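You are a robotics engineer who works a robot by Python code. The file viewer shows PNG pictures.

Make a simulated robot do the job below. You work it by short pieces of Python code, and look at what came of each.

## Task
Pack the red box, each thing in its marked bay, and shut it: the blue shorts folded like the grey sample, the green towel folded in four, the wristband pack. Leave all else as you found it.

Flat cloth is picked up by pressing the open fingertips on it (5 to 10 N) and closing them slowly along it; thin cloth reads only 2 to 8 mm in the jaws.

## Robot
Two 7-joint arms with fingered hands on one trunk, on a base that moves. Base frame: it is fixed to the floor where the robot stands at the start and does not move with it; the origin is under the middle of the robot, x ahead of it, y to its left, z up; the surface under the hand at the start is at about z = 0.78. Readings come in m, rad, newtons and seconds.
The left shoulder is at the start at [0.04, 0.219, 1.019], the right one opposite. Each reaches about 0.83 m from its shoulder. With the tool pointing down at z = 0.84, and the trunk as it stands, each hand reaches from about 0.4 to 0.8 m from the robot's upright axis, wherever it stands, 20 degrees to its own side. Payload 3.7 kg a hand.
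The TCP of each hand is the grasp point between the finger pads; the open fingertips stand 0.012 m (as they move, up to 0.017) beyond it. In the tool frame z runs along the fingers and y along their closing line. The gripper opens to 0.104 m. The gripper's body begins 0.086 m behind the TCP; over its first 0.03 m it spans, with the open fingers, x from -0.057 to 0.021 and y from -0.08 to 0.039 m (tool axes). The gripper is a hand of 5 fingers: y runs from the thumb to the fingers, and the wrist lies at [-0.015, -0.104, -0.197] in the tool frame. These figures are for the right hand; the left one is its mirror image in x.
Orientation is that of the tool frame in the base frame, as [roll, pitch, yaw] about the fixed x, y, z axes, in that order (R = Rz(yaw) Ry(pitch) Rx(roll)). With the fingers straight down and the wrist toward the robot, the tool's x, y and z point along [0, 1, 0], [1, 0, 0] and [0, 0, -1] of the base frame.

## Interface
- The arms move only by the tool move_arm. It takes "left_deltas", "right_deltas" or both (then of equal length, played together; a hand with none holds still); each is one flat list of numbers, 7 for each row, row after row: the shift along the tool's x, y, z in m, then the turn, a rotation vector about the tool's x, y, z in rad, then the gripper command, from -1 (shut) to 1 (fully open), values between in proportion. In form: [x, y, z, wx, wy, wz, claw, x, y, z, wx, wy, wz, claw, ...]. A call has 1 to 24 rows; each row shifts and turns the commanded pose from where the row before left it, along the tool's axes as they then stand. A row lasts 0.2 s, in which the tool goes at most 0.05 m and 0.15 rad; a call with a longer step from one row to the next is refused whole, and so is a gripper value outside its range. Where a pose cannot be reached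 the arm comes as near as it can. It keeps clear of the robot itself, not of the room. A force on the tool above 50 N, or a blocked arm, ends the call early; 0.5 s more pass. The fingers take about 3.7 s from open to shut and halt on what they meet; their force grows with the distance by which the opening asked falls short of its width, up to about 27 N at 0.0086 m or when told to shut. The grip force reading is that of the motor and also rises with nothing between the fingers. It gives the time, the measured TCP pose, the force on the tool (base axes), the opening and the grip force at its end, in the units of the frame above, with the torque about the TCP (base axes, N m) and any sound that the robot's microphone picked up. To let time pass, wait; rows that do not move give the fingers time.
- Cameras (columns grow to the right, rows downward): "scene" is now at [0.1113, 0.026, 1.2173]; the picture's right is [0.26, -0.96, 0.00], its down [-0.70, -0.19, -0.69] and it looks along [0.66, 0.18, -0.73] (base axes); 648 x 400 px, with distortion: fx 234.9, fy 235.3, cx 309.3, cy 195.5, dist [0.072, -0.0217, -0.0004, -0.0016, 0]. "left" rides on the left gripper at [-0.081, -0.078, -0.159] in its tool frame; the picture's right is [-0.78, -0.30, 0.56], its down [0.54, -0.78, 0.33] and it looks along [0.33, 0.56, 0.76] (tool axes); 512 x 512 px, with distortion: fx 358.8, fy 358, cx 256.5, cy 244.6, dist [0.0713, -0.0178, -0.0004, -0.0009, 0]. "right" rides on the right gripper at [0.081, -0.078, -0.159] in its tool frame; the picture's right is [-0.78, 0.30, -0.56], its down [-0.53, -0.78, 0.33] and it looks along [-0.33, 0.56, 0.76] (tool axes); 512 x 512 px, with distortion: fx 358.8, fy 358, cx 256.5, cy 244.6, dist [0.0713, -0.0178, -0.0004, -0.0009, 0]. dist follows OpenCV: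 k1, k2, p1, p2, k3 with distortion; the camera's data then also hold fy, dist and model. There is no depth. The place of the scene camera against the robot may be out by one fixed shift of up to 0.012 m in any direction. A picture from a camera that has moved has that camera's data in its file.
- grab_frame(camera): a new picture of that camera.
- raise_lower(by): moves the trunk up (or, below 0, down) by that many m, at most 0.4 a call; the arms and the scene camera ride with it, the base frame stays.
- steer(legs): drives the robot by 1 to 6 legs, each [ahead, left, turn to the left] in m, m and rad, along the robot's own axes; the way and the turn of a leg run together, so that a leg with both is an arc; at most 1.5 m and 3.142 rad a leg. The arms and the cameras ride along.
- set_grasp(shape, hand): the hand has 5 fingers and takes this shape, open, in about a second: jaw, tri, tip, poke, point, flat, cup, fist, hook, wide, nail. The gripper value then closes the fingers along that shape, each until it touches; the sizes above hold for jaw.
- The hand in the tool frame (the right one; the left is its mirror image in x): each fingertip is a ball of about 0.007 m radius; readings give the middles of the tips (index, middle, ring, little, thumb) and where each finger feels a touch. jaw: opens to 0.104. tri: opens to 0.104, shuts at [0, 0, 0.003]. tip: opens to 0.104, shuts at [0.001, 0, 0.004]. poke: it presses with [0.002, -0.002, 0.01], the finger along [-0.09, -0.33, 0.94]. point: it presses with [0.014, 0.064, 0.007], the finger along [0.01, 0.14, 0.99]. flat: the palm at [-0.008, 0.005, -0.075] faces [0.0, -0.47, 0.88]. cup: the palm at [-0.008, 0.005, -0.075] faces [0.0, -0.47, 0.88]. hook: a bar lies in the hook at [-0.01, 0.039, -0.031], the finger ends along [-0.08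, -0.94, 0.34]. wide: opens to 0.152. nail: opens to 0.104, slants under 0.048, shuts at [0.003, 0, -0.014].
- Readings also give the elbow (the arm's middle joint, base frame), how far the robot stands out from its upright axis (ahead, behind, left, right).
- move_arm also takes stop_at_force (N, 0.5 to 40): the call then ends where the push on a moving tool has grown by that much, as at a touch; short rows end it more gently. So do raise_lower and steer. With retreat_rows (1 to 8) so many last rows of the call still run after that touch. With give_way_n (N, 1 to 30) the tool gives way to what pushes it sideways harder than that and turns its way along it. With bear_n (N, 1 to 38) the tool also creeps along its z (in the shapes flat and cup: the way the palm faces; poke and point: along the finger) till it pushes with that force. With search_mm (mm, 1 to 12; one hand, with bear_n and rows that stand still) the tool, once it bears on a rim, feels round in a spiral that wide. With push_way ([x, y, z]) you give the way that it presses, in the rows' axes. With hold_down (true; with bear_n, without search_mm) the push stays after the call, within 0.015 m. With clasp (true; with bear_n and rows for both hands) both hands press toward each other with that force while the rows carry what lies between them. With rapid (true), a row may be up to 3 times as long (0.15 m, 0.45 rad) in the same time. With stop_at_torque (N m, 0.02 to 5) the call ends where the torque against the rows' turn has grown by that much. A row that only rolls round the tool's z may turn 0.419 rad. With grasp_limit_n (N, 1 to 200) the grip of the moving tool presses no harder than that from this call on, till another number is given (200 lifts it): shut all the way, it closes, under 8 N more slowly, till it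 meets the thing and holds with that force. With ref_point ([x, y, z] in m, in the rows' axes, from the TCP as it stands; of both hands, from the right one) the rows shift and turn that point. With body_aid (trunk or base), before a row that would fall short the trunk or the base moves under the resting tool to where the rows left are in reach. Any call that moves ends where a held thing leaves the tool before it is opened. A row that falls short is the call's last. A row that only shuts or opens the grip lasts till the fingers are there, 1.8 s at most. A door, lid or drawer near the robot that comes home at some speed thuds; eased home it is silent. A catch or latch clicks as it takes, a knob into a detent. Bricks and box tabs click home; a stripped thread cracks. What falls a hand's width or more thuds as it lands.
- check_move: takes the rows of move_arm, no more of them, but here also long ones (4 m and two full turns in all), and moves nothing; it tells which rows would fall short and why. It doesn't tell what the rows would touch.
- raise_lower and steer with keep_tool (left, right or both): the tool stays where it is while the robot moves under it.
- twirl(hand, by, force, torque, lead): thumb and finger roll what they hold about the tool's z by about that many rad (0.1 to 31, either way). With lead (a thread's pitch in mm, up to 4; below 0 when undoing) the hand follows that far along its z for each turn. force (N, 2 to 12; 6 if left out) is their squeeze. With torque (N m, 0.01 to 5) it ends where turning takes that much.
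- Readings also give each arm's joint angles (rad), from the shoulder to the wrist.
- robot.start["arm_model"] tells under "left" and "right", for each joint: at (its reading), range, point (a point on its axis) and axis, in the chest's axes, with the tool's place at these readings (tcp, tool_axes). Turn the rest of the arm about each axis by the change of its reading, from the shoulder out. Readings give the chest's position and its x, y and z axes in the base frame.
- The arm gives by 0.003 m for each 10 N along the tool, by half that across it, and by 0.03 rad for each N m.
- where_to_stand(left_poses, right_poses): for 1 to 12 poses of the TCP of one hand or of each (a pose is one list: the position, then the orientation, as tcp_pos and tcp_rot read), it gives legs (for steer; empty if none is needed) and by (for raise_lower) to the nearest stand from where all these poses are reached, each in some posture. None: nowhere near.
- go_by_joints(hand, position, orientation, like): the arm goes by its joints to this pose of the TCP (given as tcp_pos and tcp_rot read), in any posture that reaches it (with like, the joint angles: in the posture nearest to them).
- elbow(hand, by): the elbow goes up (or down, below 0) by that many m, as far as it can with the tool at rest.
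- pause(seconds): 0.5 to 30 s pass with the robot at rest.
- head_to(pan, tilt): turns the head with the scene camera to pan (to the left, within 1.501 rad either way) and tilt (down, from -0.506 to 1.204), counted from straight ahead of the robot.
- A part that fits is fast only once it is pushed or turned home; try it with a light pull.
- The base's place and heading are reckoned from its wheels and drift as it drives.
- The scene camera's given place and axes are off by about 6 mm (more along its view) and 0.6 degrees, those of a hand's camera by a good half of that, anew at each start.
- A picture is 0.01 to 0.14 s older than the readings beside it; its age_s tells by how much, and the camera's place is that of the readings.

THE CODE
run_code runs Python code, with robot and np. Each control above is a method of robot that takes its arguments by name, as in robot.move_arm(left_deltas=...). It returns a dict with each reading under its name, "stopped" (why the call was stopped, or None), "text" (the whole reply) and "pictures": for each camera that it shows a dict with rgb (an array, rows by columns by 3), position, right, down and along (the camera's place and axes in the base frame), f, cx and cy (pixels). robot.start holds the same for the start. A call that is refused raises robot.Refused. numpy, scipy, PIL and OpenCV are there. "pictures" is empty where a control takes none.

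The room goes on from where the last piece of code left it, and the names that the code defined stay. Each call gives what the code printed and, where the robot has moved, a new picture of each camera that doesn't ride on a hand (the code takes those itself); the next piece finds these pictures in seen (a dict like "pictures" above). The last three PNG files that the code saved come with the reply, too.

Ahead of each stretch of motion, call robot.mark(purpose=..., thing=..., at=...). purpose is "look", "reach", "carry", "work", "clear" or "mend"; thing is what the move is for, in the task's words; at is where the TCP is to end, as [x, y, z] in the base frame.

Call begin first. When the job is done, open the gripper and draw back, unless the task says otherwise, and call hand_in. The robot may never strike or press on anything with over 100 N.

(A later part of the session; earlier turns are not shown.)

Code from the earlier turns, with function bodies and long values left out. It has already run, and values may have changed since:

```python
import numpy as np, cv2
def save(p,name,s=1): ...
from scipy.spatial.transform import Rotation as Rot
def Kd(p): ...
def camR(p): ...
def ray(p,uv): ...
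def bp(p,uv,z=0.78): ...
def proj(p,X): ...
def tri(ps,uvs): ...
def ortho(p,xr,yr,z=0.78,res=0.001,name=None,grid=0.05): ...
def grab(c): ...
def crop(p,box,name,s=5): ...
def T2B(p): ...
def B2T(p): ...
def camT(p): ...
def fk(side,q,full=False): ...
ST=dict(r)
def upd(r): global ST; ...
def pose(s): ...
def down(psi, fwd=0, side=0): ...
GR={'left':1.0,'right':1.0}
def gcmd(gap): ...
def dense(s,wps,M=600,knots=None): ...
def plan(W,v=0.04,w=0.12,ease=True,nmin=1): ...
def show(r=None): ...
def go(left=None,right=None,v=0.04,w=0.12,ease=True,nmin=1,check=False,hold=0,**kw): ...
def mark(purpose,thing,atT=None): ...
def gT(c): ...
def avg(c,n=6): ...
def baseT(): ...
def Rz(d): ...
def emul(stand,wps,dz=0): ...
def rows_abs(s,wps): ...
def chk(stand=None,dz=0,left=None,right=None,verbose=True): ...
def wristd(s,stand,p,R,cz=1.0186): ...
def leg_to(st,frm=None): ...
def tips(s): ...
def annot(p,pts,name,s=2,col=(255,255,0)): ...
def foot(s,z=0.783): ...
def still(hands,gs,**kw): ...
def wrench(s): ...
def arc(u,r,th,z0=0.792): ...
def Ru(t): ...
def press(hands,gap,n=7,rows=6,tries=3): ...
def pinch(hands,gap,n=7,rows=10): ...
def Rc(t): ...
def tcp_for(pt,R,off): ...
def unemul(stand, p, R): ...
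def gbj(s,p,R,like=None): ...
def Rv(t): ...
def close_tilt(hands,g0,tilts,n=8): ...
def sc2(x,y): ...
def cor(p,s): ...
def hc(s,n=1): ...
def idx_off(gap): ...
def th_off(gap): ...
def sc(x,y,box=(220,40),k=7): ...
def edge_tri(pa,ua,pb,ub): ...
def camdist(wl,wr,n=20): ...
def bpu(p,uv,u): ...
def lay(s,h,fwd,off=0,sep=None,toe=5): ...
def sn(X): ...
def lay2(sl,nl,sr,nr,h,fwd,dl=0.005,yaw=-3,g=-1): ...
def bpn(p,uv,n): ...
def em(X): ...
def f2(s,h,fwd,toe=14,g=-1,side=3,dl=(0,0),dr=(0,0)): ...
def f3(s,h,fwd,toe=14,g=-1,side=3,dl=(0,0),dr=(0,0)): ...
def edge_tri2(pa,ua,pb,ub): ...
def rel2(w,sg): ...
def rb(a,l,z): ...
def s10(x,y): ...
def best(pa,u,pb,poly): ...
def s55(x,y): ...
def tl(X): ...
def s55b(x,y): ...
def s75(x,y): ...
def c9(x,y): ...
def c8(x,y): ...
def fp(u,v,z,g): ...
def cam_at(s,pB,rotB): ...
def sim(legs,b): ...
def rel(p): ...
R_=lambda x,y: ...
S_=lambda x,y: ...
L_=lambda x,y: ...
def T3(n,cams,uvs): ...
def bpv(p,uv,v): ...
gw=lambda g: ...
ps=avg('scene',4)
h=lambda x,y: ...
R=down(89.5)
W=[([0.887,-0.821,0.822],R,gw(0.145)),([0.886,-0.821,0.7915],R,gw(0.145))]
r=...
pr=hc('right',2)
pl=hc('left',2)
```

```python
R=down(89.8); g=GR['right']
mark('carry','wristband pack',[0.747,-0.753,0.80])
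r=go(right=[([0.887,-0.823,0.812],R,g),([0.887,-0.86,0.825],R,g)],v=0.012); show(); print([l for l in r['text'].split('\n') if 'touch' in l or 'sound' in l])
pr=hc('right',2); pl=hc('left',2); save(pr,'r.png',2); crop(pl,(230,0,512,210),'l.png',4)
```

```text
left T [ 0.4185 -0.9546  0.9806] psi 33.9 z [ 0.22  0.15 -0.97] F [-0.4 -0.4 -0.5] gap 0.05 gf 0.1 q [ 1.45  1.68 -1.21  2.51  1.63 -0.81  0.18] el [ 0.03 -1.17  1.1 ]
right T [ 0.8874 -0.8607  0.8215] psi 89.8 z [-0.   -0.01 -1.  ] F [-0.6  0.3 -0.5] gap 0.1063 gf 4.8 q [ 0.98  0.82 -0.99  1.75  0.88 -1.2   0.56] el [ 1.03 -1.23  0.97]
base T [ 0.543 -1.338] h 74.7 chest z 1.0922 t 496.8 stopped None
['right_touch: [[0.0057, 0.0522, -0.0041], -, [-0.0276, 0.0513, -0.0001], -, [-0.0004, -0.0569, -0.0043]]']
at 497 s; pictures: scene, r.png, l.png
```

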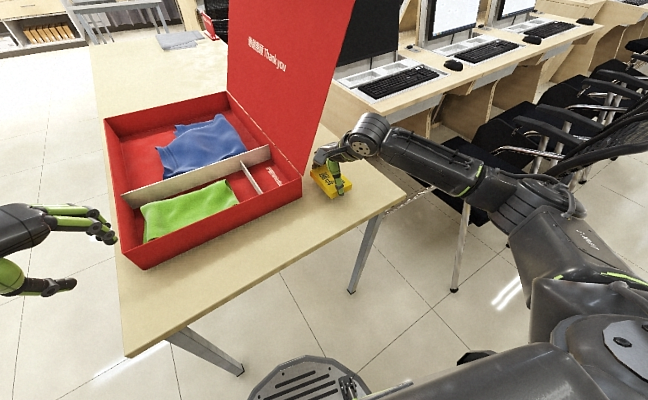

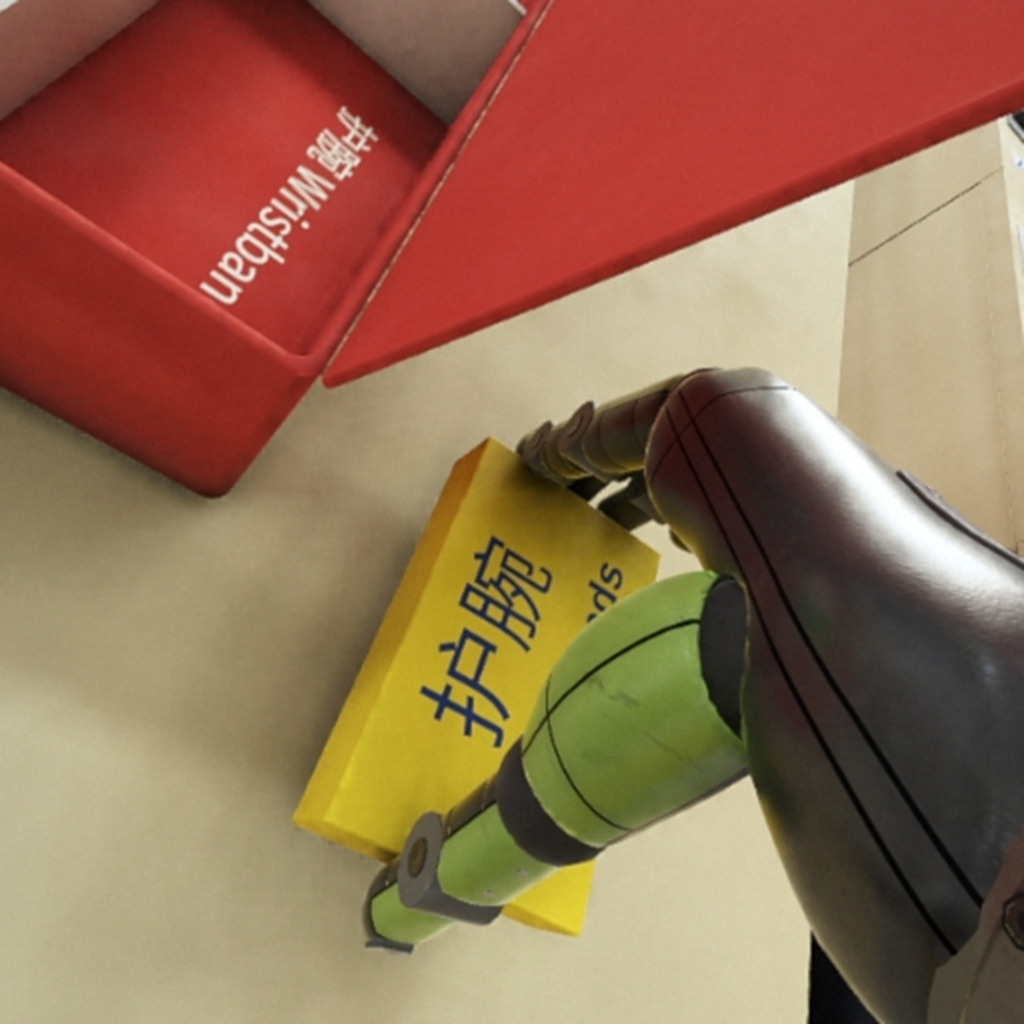

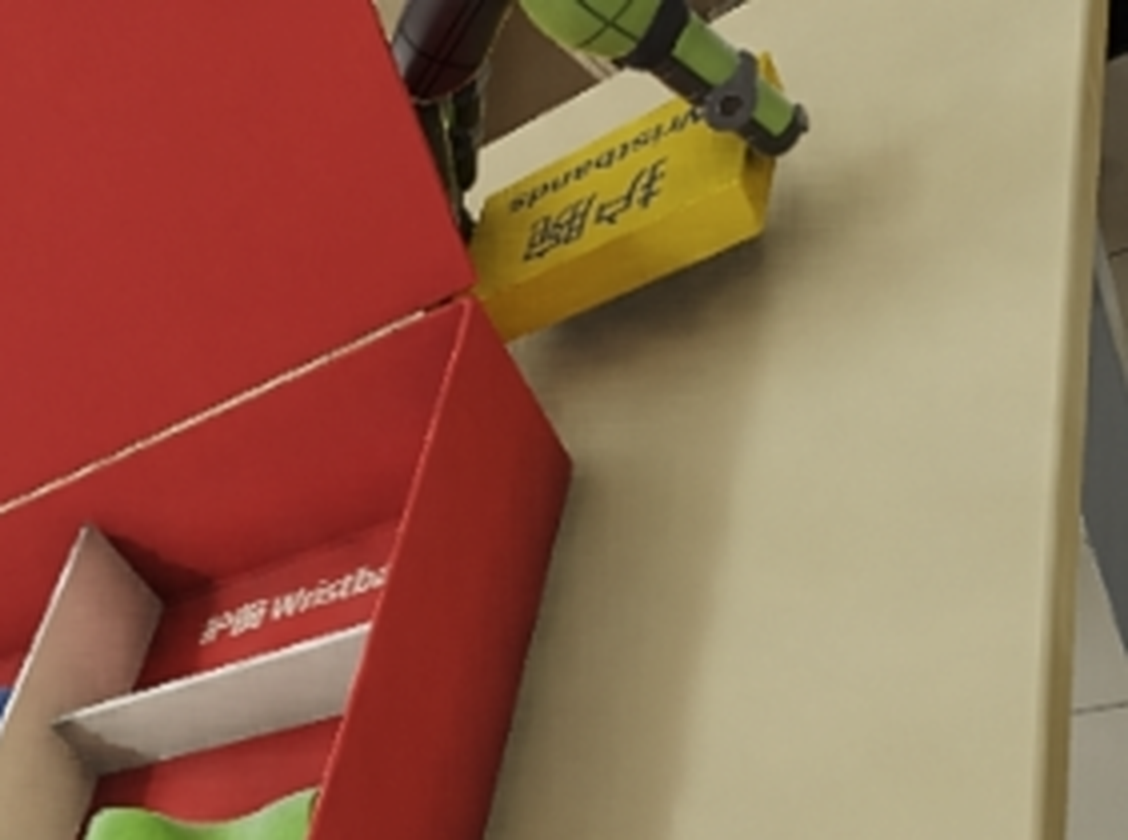

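```python
R=down(90.3)
W=[([0.88,-0.935,0.855],R,g),([0.84,-0.958,0.88],R,g),([0.77,-0.955,0.897],R,g),([0.738,-0.915,0.90],R,g),([0.738,-0.79,0.897],R,g),([0.742,-0.752,0.882],R,g)]
go(right=W,check=True)
r=go(right=W,v=0.028); show(); print([l for l in r['text'].split('\n') if 'touch' in l or 'sound' in l])
pr=hc('right',3); pl=hc('left',2); ps=avg('scene',3); save(pr,'r.png',2); crop(pl,(180,0,480,260),'l.png',4); crop(ps,(180,20,430,230),'s.png',4)
```

```text
13 rows; every row is in reach
right fingertips at the last pose, as now bent (base frame): [[0.87, -0.513, 0.881], [0.887, -0.509, 0.881], [0.903, -0.509, 0.883], [0.919, -0.507, 0.901], [0.905, -0.633, 0.882]]
STOPPED stopped in row 18 (right hand): the held thing left the tool; the commanded pose is now the measured one
left T [ 0.4177 -0.9536  0.9802] psi 33.9 z [ 0.22  0.15 -0.97] F [-0.4 -0.5 -0.2] gap 0.05 gf 0.2 q [ 1.45  1.68 -1.21  2.51  1.63 -0.81  0.19] el [ 0.03 -1.17  1.1 ]
right T [ 0.7373 -0.7943  0.8974] psi 90.3 z [ 0. -0. -1.] F [-0.3 -0.  -0.2] gap 0.0855 gf 3.8 q [ 1.23  0.38 -1.07  1.59  0.79 -1.45  0.74] el [ 0.94 -1.11  1.  ]
base T [ 0.543 -1.338] h 74.7 chest z 1.0919 t 500.6 stopped stopped in row 18 (right hand): the held thing left the tool; the commanded pose is now the measured one
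[]
at 501 s; pictures: scene, r.png, l.png, s.png
```

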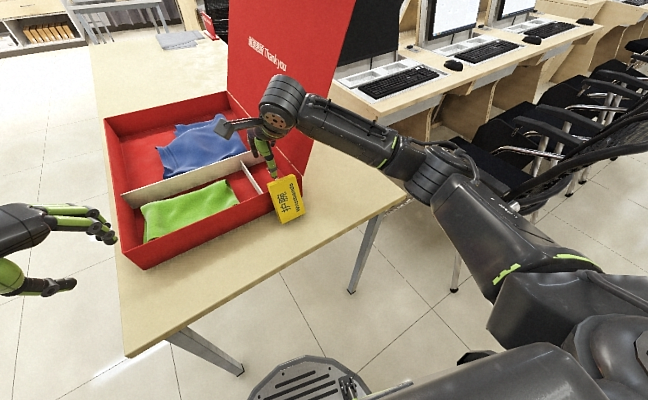

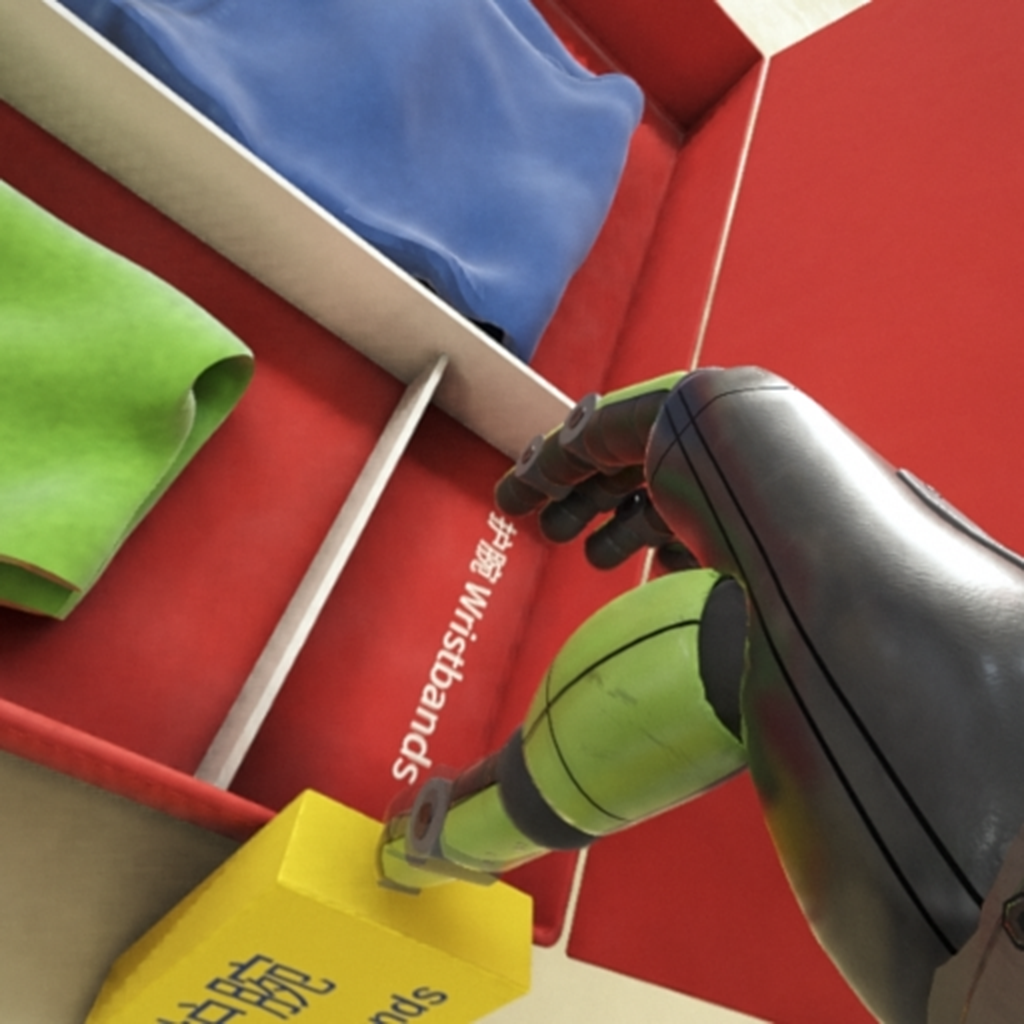

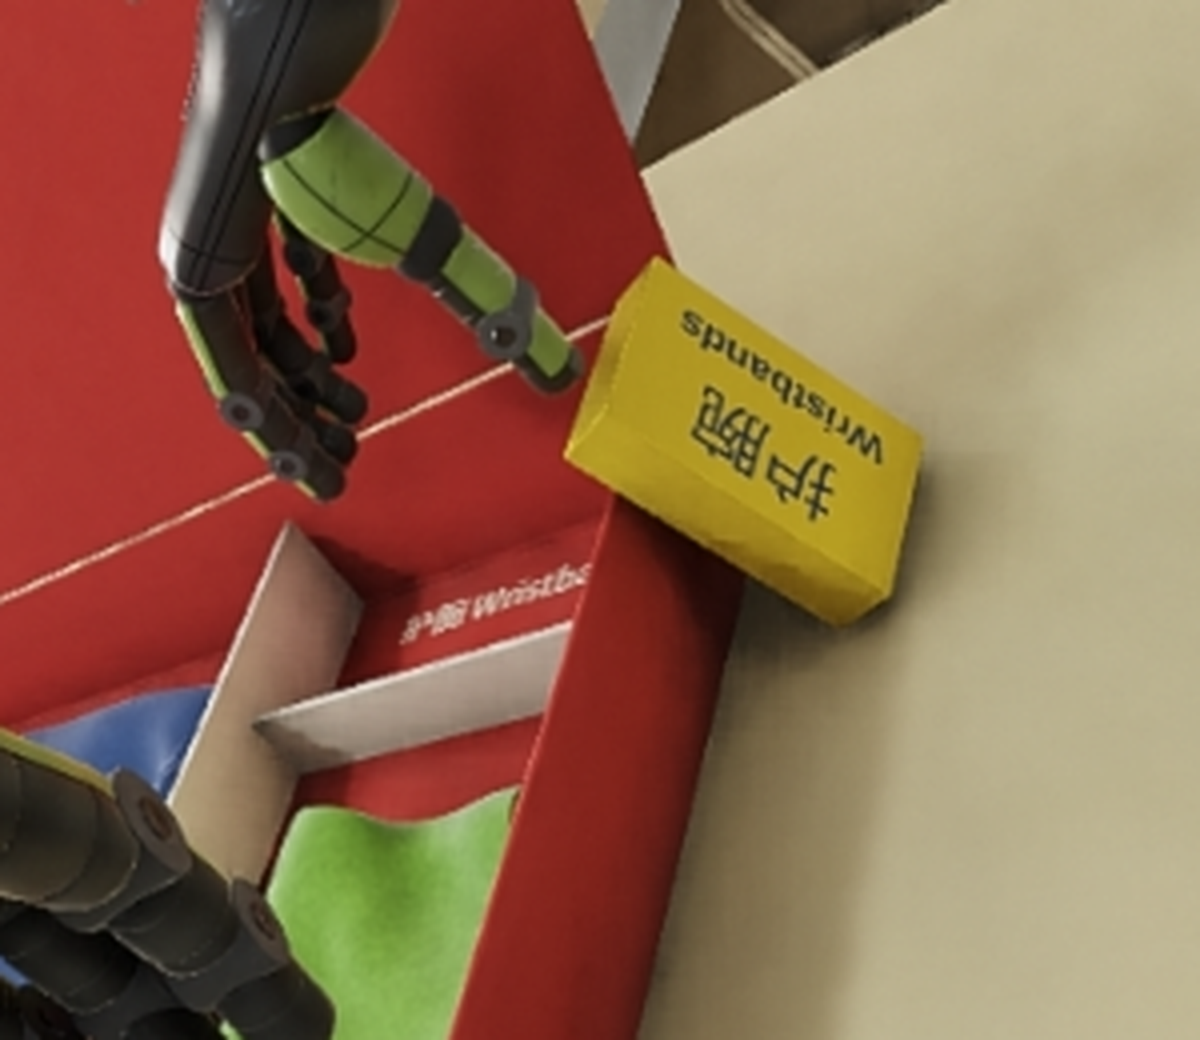

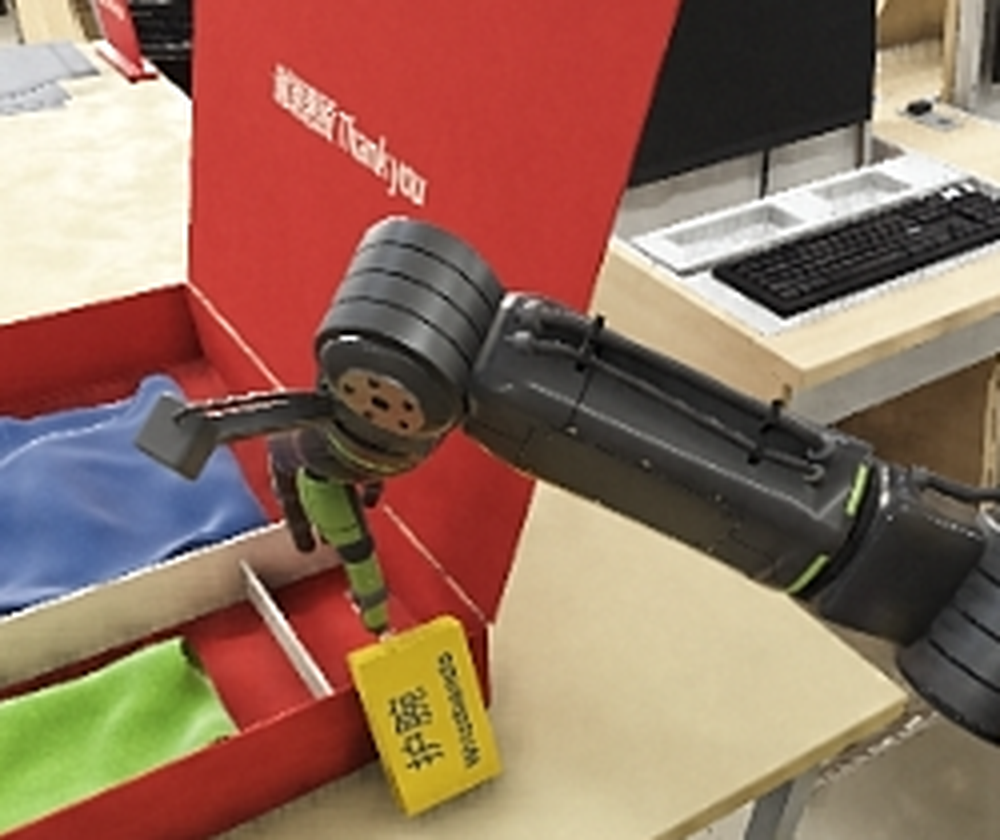

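```python
pr=hc('right',4); pl=hc('left',4); ps=avg('scene',10)
crop(pl,(305,50,425,170),'l.png',8); crop(ps,(255,160,320,232),'s.png',13); crop(pr,(30,380,290,512),'r.png',4)
print(r['text'][-700:])
```

```text
055, 0.0447, 0.0047], [-0.0111, 0.0461, 0.0039], [-0.0267, 0.0455, -0.0002], [-0.0428, 0.0456, -0.0145], [0.0, -0.0536, 0.0027]]
right_joint angles: [1.23, 0.382, -1.072, 1.587, 0.791, -1.452, 0.74]
right_elbow: [1.1598, -0.8731, 1.0012]
right joints allow a turn about the tool's z of: [1.92, -1.745]
trunk travel left (down, up): [-0.33, 0.142]
robot x, y, heading: [0.8243, -1.1854, 1.526]
stands out: [0.65, 0.38, 0.61, 0.39]
chest position: [0.8236, -1.1842, 1.0919]
chest axes: [[0.0416, 0.9991, -0.0016], [-0.9991, 0.0416, -0.0016], [-0.0016, 0.0017, 1.0]]
head pan, tilt: [-0.279, 0.848]
stopped in row 18 (right hand): the held thing left the tool; the commanded pose is now the measured one
at 502 s; pictures: l.png, s.png, r.png
```

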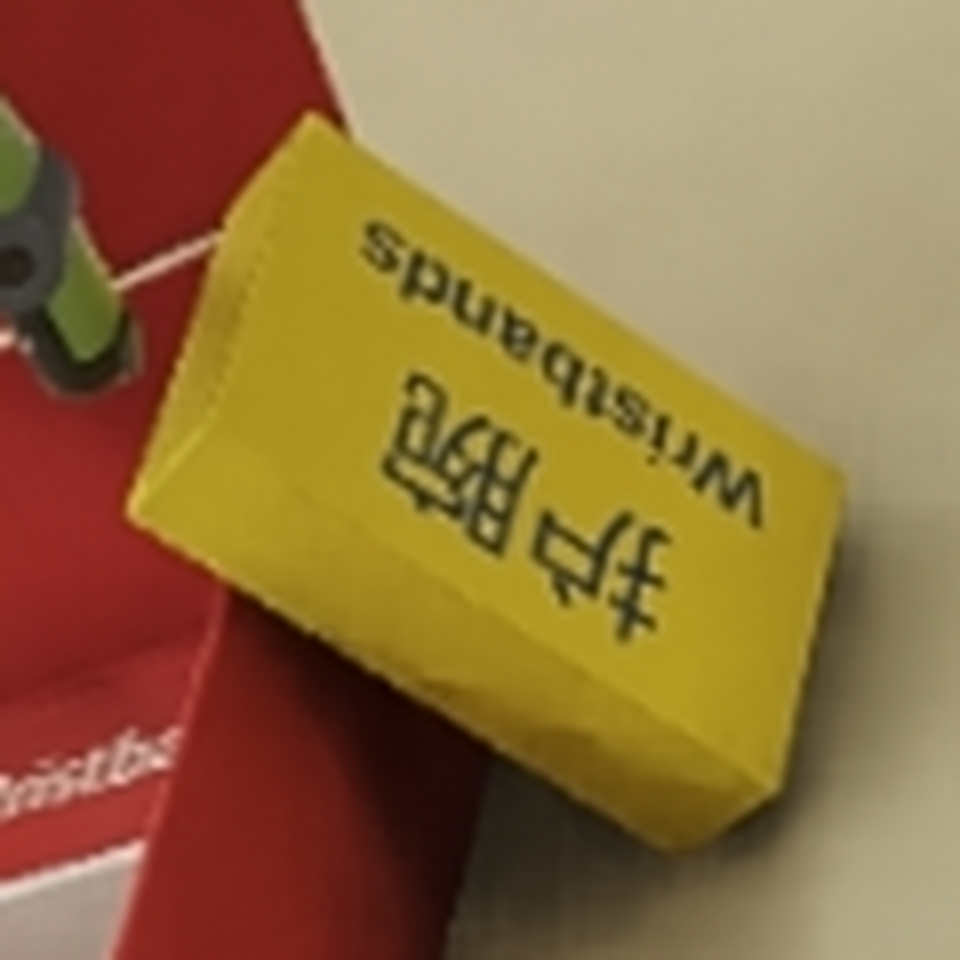

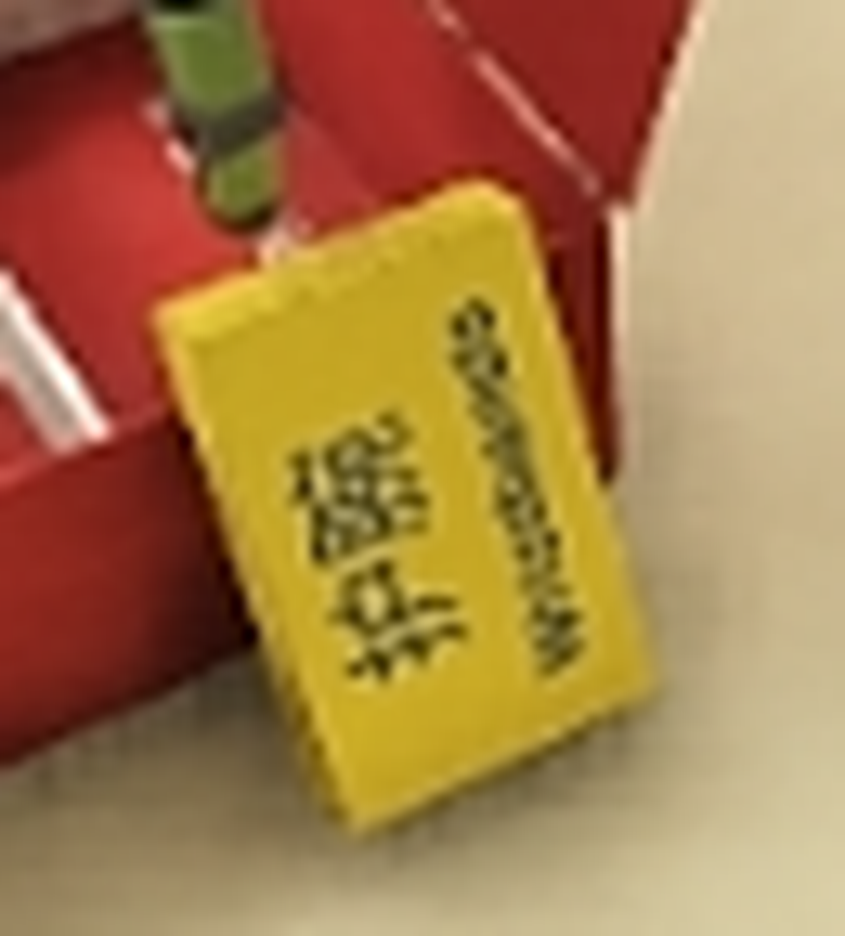

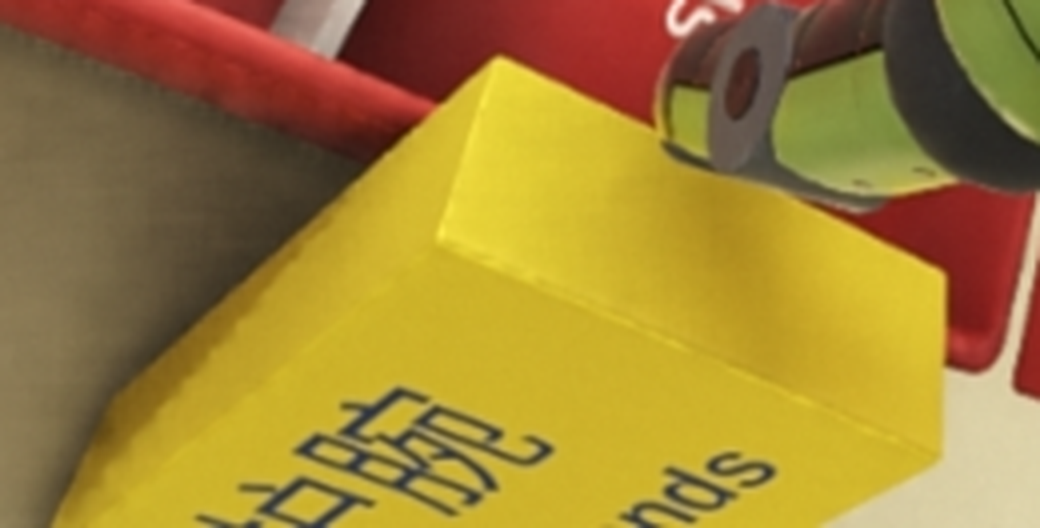

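```python
from scipy.optimize import least_squares
L_=lambda x,y:(305+x/8-.5,50+y/8-.5); S_=lambda x,y:(255+x/13-.5,160+y/13-.5); R_=lambda x,y:(30+x/4-.5,380+y/4-.5)
# corner signs: (a: across u, l: along (+ = upper end), t: top)
obs={'L':(pl,[((-1,1,-1),L_(125,512)),((-1,1,1),L_(208,428)),((1,1,1),L_(312,110)),((1,1,-1),L_(228,212)),((1,-1,1),L_(850,478)),((-1,-1,1),L_(778,790)),((-1,-1,-1),L_(677,857))]),
'S':(ps,[((-1,1,-1),S_(150,310)),((-1,1,1),S_(188,355)),((1,1,-1),S_(480,178)),((1,1,1),S_(525,208)),((1,-1,1),S_(662,688)),((-1,-1,1),S_(357,838))]),
'R':(pr,[((-1,1,-1),R_(497,54)),((-1,1,1),R_(437,241)),((1,1,-1),R_(947,272)),((1,1,1),R_(943,460)),((-1,-1,-1),R_(110,405))])}
D=np.array([0.07,0.11,0.02])
def fit(keys,D=D):
    def f(x):
        Rm=Rot.from_rotvec(x[3:6]).as_matrix(); e=[]
        for k in keys:
            p,o=obs[k]; P=np.array([x[:3]+Rm@(np.array(s)*D/2) for s,_ in o]); e.append((proj(p,P)-np.array([u for _,u in o])).ravel())
        return np.concatenate(e)
    s=least_squares(f,[0.755,-0.885,0.83,0.87,0,0]); Rm=Rot.from_rotvec(s.x[3:]).as_matrix()
    print(keys,s.x[:3].round(4),'across',Rm[:,0].round(3),'along',Rm[:,1].round(3),'rms',np.sqrt(np.mean(s.fun**2)).round(2),'low z',min((s.x[:3]+Rm@(np.array([a,-1,-1])*D/2))[2] for a in (-1,1)).round(4))
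    return s.x[:3],Rm
for k in ('L','S','R','LR','LSR'): c,Rm=fit(k)
```

```text
L [ 0.7542 -0.8808  0.8346] across [ 1.    -0.005  0.006] along [-0.003  0.431  0.902] rms 0.55 low z 0.7805
S [ 0.7462 -0.8785  0.8331] across [1.    0.002 0.022] along [-0.021  0.4    0.916] rms 0.24 low z 0.7779
R [ 0.7495 -0.8772  0.8323] across [ 1.    -0.011  0.004] along [0.001 0.424 0.905] rms 1.08 low z 0.7781
LR [ 0.7502 -0.8782  0.834 ] across [ 1.    -0.011  0.018] along [-0.011  0.434  0.901] rms 2.67 low z 0.7795
LSR [ 0.75   -0.8782  0.8341] across [ 1.    -0.011  0.017] along [-0.011  0.434  0.901] rms 2.29 low z 0.7796
at 502 s; pictures: none, as the robot has not moved
```

```python
c0=np.array([0.752,-0.880,0.834]); th0=64.5
def Lpose(c,th,back=0.0):
    R=down(0,0,th); return np.array(c)-R@np.array([0.009,0,0.003+back]),R
print(Lpose(c0,th0)[1].round(2))
gj=gcmd
WL=[([0.58,-0.97,0.95],down(12,8,30),gj(0.098)),(*Lpose(c0,th0,0.06),gj(0.098)),(*Lpose(c0,th0),gj(0.098))]
def cen(th,m=0.006):
    t=np.radians(th); return np.array([0.752,np.interp(th,[0,30,64.5],[-0.940,-0.925,-0.888]),0.78+0.055*np.sin(t)+0.01*np.cos(t)+m])
WL2=[(*Lpose(cen(t),t),0) for t in (62,45,30,15,0)]
for w in WL+WL2: print(np.round(w[0],3))
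WR=[([0.738,-0.80,0.93],down(90),gw(0.12)),([0.755,-0.96,0.955],down(90),gw(0.135)),([0.86,-0.99,0.97],down(90),gw(0.14))]
chk(right=WR)
print(robot.check_move(left_deltas=rows_abs('left',WL+WL2).ravel().tolist(),right_deltas=np.r_[rows_abs('right',WR)[[0]],rows_abs('right',WR)[1:],np.zeros((5,7))].ravel().tolist())['text'])
```

```text
[[ 0.    1.    0.  ]
 [ 0.43  0.    0.9 ]
 [ 0.9   0.   -0.43]]
[ 0.58 -0.97  0.95]
[ 0.752 -0.941  0.853]
[ 0.752 -0.887  0.827]
[ 0.752 -0.898  0.833]
[ 0.752 -0.917  0.828]
[ 0.752 -0.934  0.82 ]
[ 0.752 -0.942  0.81 ]
[ 0.752 -0.949  0.799]
None every row is in reach
left hand would fall short: row 1, 2, 3, 4, 5 (row 1: joint 4 at its end (1 is at the shoulder); short by 0.162 m and 0.611 rad; another posture of the arm reaches the last pose; with body_aid the robot looks for a place from which the rows are in reach)
left fingertips at the last pose, as now bent (base frame): [[0.977, -0.759, 0.795], [0.973, -0.743, 0.795], [0.97, -0.726, 0.798], [0.969, -0.712, 0.811], [0.912, -0.768, 0.796]]
right fingertips at the last pose, as now bent (base frame): [[1.043, -0.738, 0.966], [1.059, -0.734, 0.966], [1.074, -0.729, 0.97], [1.089, -0.726, 0.983], [1.067, -0.821, 0.965]]
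at 502 s; pictures: scene
```

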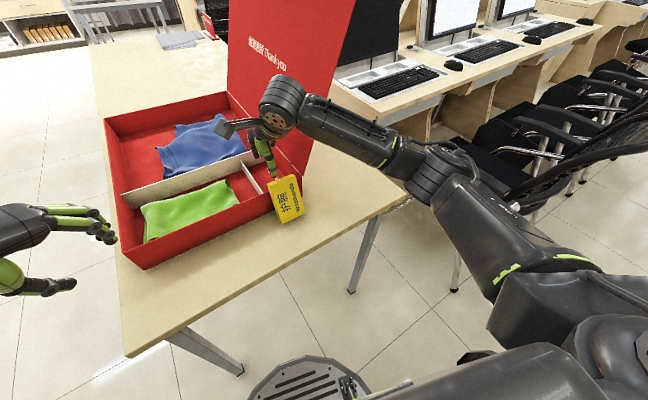

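```python
def chk2(WL,WR):
    a=rows_abs('left',WL); b=rows_abs('right',WR)
    if len(b)<len(a): b=np.r_[b,np.zeros((len(a)-len(b),7))]
    t=robot.check_move(left_deltas=a.ravel().tolist(),right_deltas=b.ravel().tolist())['text']
    print('\n'.join(l for l in t.split('\n') if 'fingertips at' not in l))
for w1,w2 in (
   (([0.50,-0.93,0.96],down(20,12,0),0),([0.62,-0.93,0.93],down(5,5,15),0)),
   (([0.52,-0.92,0.95],down(10,12,0),0),([0.64,-0.93,0.92],down(0,0,5),0))):
    WL=[w1,w2,([0.735,-0.94,0.895],down(0,0,35),0),(*Lpose(c0,th0,0.06),0),(*Lpose(c0,th0),0)]
    chk2(WL+WL2,WR)
```

```text
every row is in reach
every row is in reach
at 502 s; pictures: scene
```

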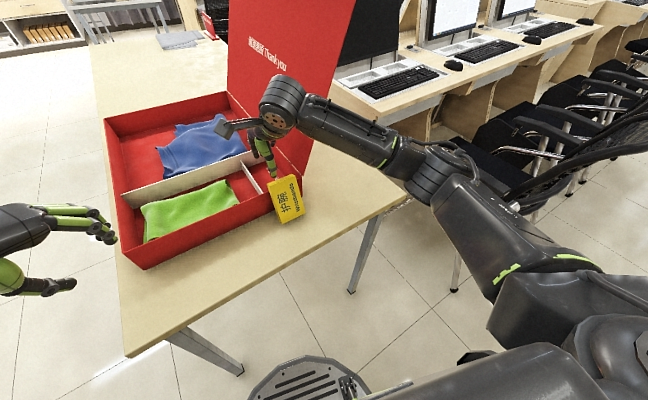

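```python
go_=gcmd(0.098)
WL=[([0.47,-0.94,0.97],down(25,13,0),gcmd(0.065)),([0.59,-0.93,0.94],down(8,7,10),gcmd(0.085)),([0.725,-0.945,0.897],down(0,0,35),go_),(*Lpose(c0,th0,0.055),go_)]
WR=[([0.738,-0.82,0.935],down(90),gw(0.11)),([0.77,-0.965,0.96],down(90),gw(0.125)),([0.865,-0.99,0.97],down(90),gw(0.135)),([0.878,-0.992,0.97],down(90),gw(0.14))]
print(camdist(WL,WR).min(1)); go(left=WL,right=WR,check=True)
mark('mend','wristband pack',WL[-1][0])
r=go(left=WL,right=WR,v=0.035,w=0.11); show(); print(tips('left').round(3))
pl=hc('left',3); ps=avg('scene',3); pr=hc('right',2); save(pl,'l.png',2); crop(ps,(150,100,400,300),'s.png',4); save(pr,'r.png',2)
```

```text
[0.183 0.164]
19 rows; every row is in reach
left fingertips at the last pose, as now bent (base frame): [[0.972, -0.74, 0.843], [0.971, -0.733, 0.859], [0.971, -0.728, 0.875], [0.974, -0.733, 0.894], [0.909, -0.753, 0.849]]
right fingertips at the last pose, as now bent (base frame): [[1.06, -0.736, 0.966], [1.077, -0.732, 0.966], [1.092, -0.727, 0.97], [1.107, -0.724, 0.983], [1.085, -0.819, 0.966]]
left T [ 0.7535 -0.9375  0.8506] psi -0.0 z [-0.    0.9  -0.43] F [ 0.2 -0.5 -1. ] gap 0.0976 gf 0.1 q [ 1.37  0.08 -1.91  2.01  0.   -1.5   0.49] el [ 0.42 -0.94  1.02]
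right T [ 0.8779 -0.993   0.9693] psi 90.2 z [-0. -0. -1.] F [-0.3  0.1  0.1] gap 0.1407 gf 0.0 q [ 1.08  1.09 -0.69  2.26  1.22 -1.58  0.71] el [ 1.07 -1.29  1.03]
base T [ 0.543 -1.338] h 74.7 chest z 1.0908 t 506.8 stopped None
[[ 0.808 -0.936  0.843]
 [ 0.81  -0.93   0.858]
 [ 0.811 -0.926  0.875]
 [ 0.809 -0.936  0.897]
 [ 0.697 -0.936  0.85 ]]
at 507 s; pictures: scene, l.png, s.png, r.png
```

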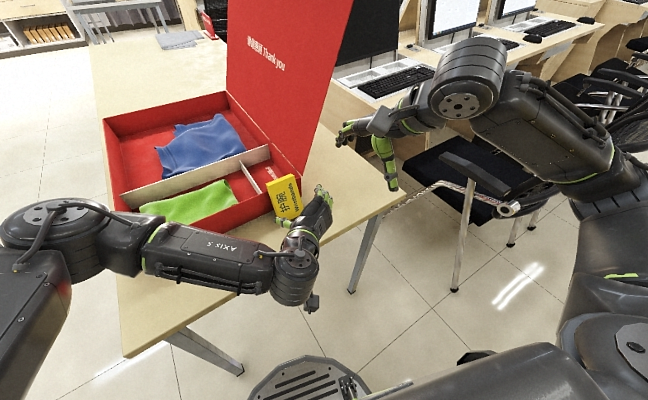

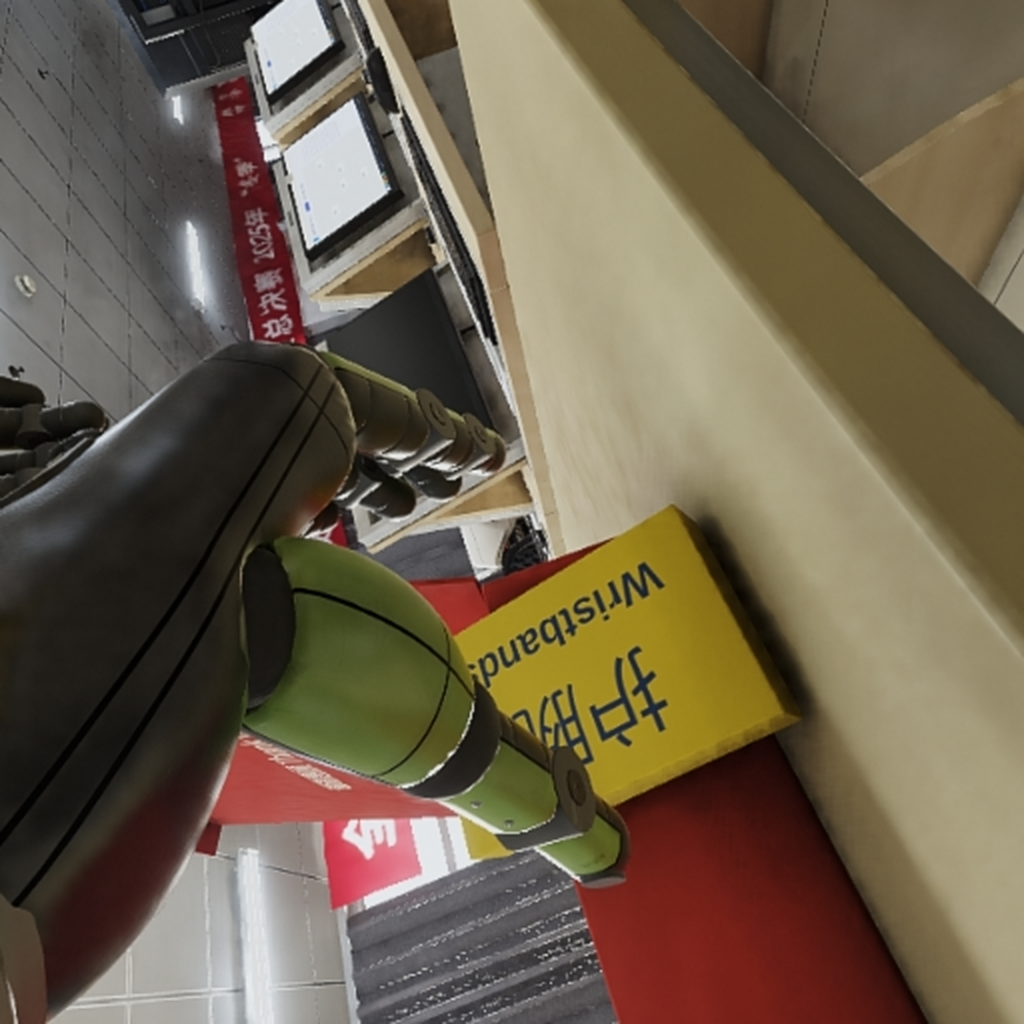

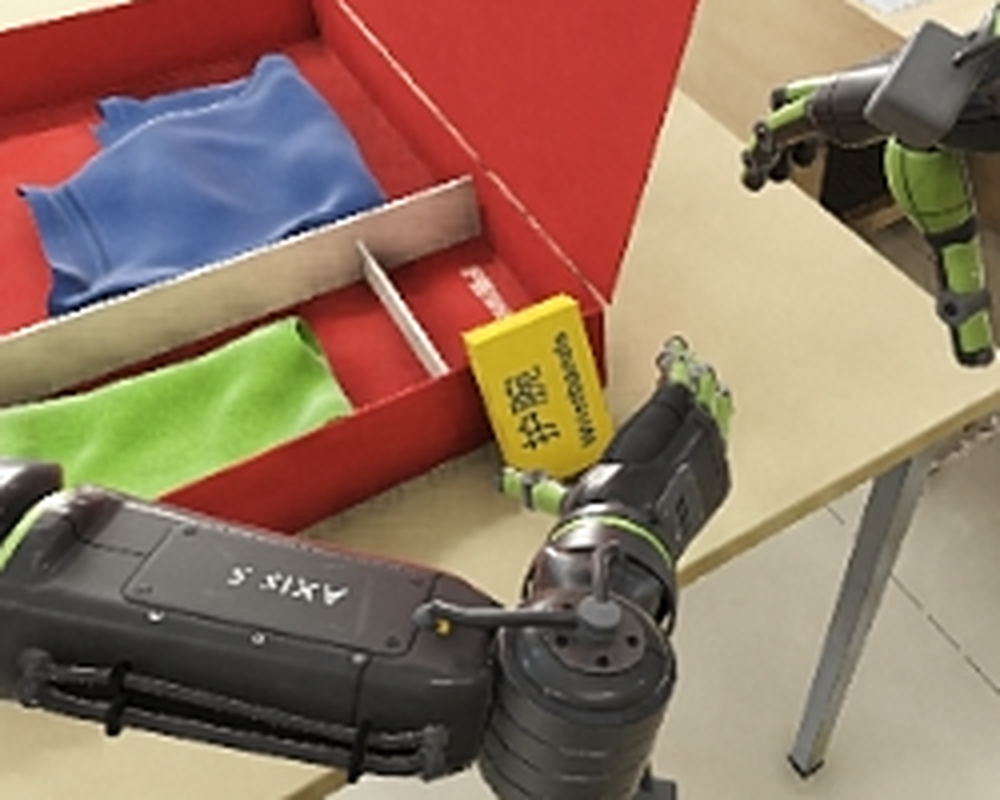

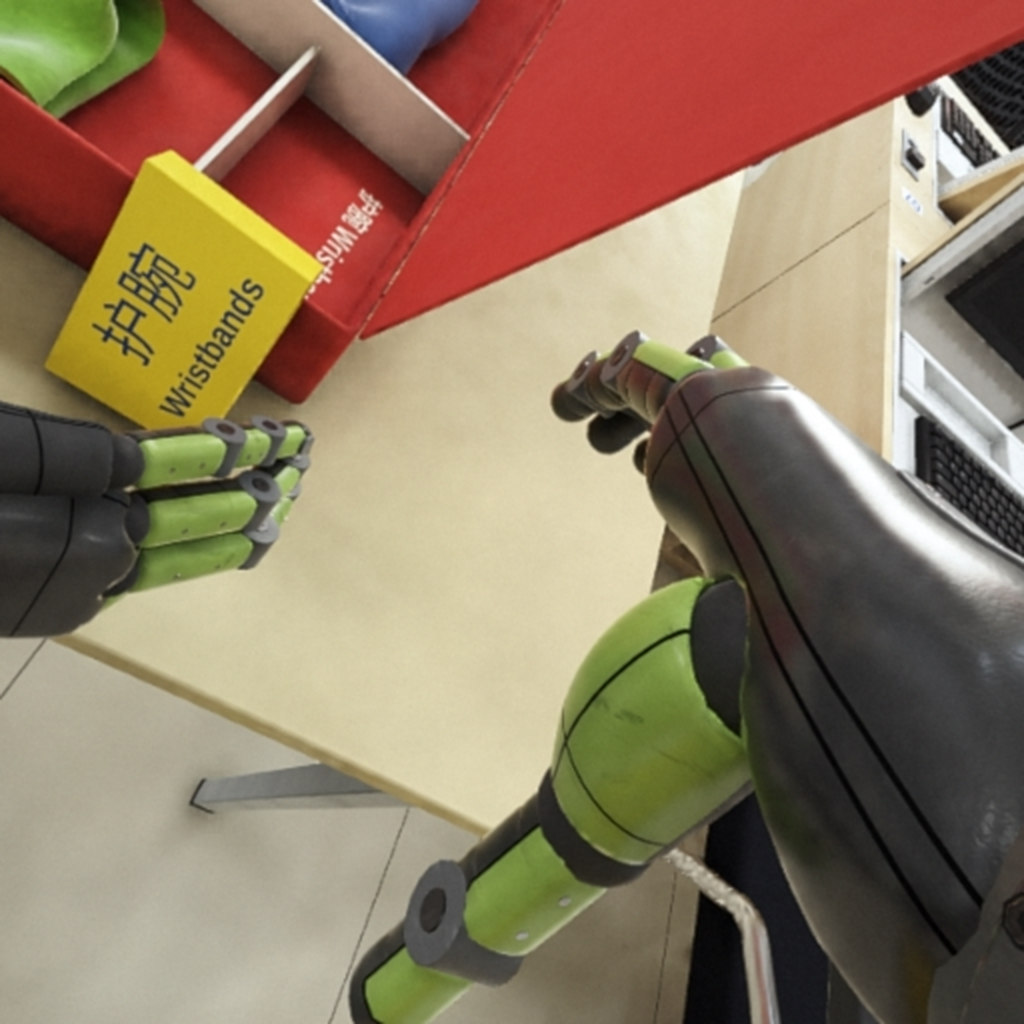

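```python
h=lambda x,y:(x/2-.25,y/2-.25)
c,Rm=c0,Rot.from_euler('x',np.radians(th0)).as_matrix()
S8=[(a,l,t) for a in(-1,1) for l in(-1,1) for t in(-1,1)]
P=np.array([c+Rm@(np.array(s)*D/2) for s in S8]); annot(pl,P,'a.png',2,col=(0,255,255))
for s,uv in zip(S8,proj(pl,P)): print(s,(uv*2).round(0))
print('edge',bp(pr,[h(70,637),h(480,830)],0.78).round(3))
```

```text
(-1, -1, -1) [804. 697.]
(-1, -1, 1) [785. 688.]
(-1, 1, -1) [507. 841.]
(-1, 1, 1) [471. 844.]
(1, -1, -1) [695. 504.]
(1, -1, 1) [672. 484.]
(1, 1, -1) [455. 652.]
(1, 1, 1) [421. 643.]
edge [[ 0.789 -1.002  0.78 ]
 [ 1.001 -1.002  0.78 ]]
at 507 s; pictures: a.png
```

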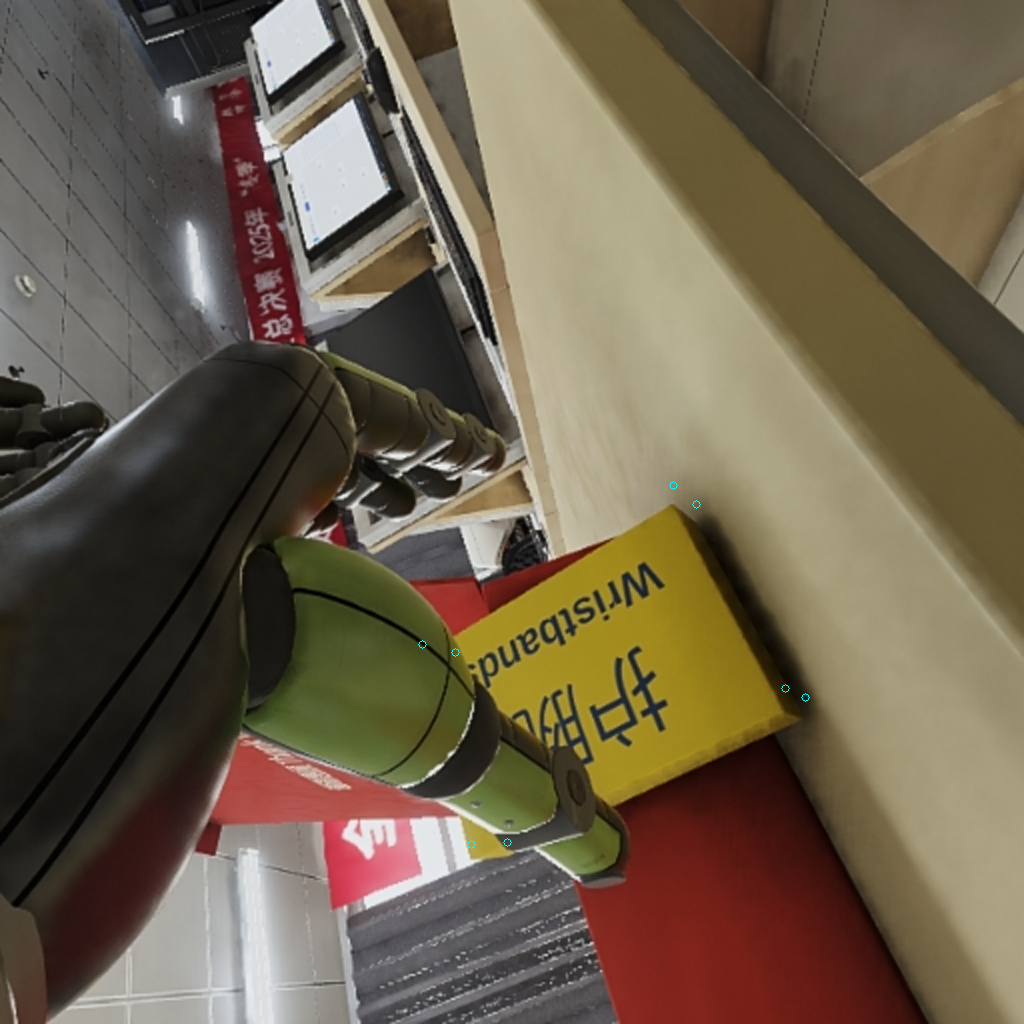

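```python
o=[((-1,-1,-1),h(801,717)),((-1,-1,1),h(783,709)),((1,-1,1),h(672,505)),((1,-1,-1),h(694,524)),((-1,1,1),h(472,861))]
f=lambda x:(proj(pl,np.array([x+Rm@(np.array(s)*D/2) for s,_ in o]))-np.array([u for _,u in o])).ravel()
s=least_squares(f,c0); c1=s.x; print(c1.round(4),np.abs(s.fun).max())
assert np.linalg.norm(c1-c0)<0.012
p,R=Lpose(c1,th0,-0.001)
mark('mend','wristband pack',p)
r=go(left=[(p,R,gcmd(0.092))],v=0.012,stop_at_force=4); show()
if not r['stopped']:
    r=still(['left'],[gcmd(0.08),gcmd(0.07),gcmd(0.05),gcmd(0.04),gcmd(0.04)],grasp_limit_n=7)
    show(); print(tips('left').round(3)); print([l for l in r['text'].split('\n') if 'touch' in l or 'sound' in l or 'left_fingertips' in l])
pl=hc('left',2); pr=hc('right',2); save(pl,'l.png',2); save(pr,'r.png',2)
```

```text
[ 0.7485 -0.8739  0.8359] 0.4191554993059299
left T [ 0.7492 -0.8792  0.8281] psi -0.0 z [-0.    0.9  -0.43] F [ 0.2 -0.5 -1.2] gap 0.0924 gf 0.0 q [ 1.37  0.17 -1.94  1.88 -0.04 -1.28  0.51] el [ 0.39 -0.94  1.02]
right T [ 0.8781 -0.9929  0.9693] psi 90.2 z [-0. -0. -1.] F [-0.5 -0.1  0.1] gap 0.1407 gf 0.0 q [ 1.08  1.09 -0.69  2.26  1.22 -1.58  0.71] el [ 1.07 -1.29  1.03]
base T [ 0.543 -1.338] h 74.7 chest z 1.0922 t 509.8 stopped None
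left T [ 0.7492 -0.8791  0.8285] psi -0.0 z [-0.    0.9  -0.43] F [-0.  -0.9 -0.8] gap 0.0657 gf 6.7 q [ 1.37  0.17 -1.94  1.88 -0.04 -1.29  0.51] el [ 0.39 -0.94  1.02]
right T [ 0.8781 -0.9929  0.9693] psi 90.2 z [-0. -0. -1.] F [-0.4 -0.   0. ] gap 0.1407 gf 0.1 q [ 1.08  1.09 -0.69  2.26  1.22 -1.58  0.71] el [ 1.07 -1.29  1.03]
base T [ 0.543 -1.338] h 74.7 chest z 1.0922 t 511.9 stopped None
[[ 0.791 -0.877  0.821]
 [ 0.791 -0.871  0.837]
 [ 0.79  -0.867  0.852]
 [ 0.79  -0.872  0.873]
 [ 0.71  -0.877  0.826]]
['left_fingertips: [[-0.0057, 0.0414, 0.0046], [0.0113, 0.0415, 0.0039], [0.0264, 0.041, 0.0003], [0.0431, 0.0403, -0.0122], [-0.001, -0.0395, 0.0031]]', 'left_touch: [[-0.0062, 0.0349, 0.0042], [0.011, 0.0346, 0.0046], [0.027, 0.035, -0.0005], [0.0433, 0.0354, -0.0139], [0.0001, -0.0337, 0.0023]]']
at 512 s; pictures: scene, l.png, r.png
```

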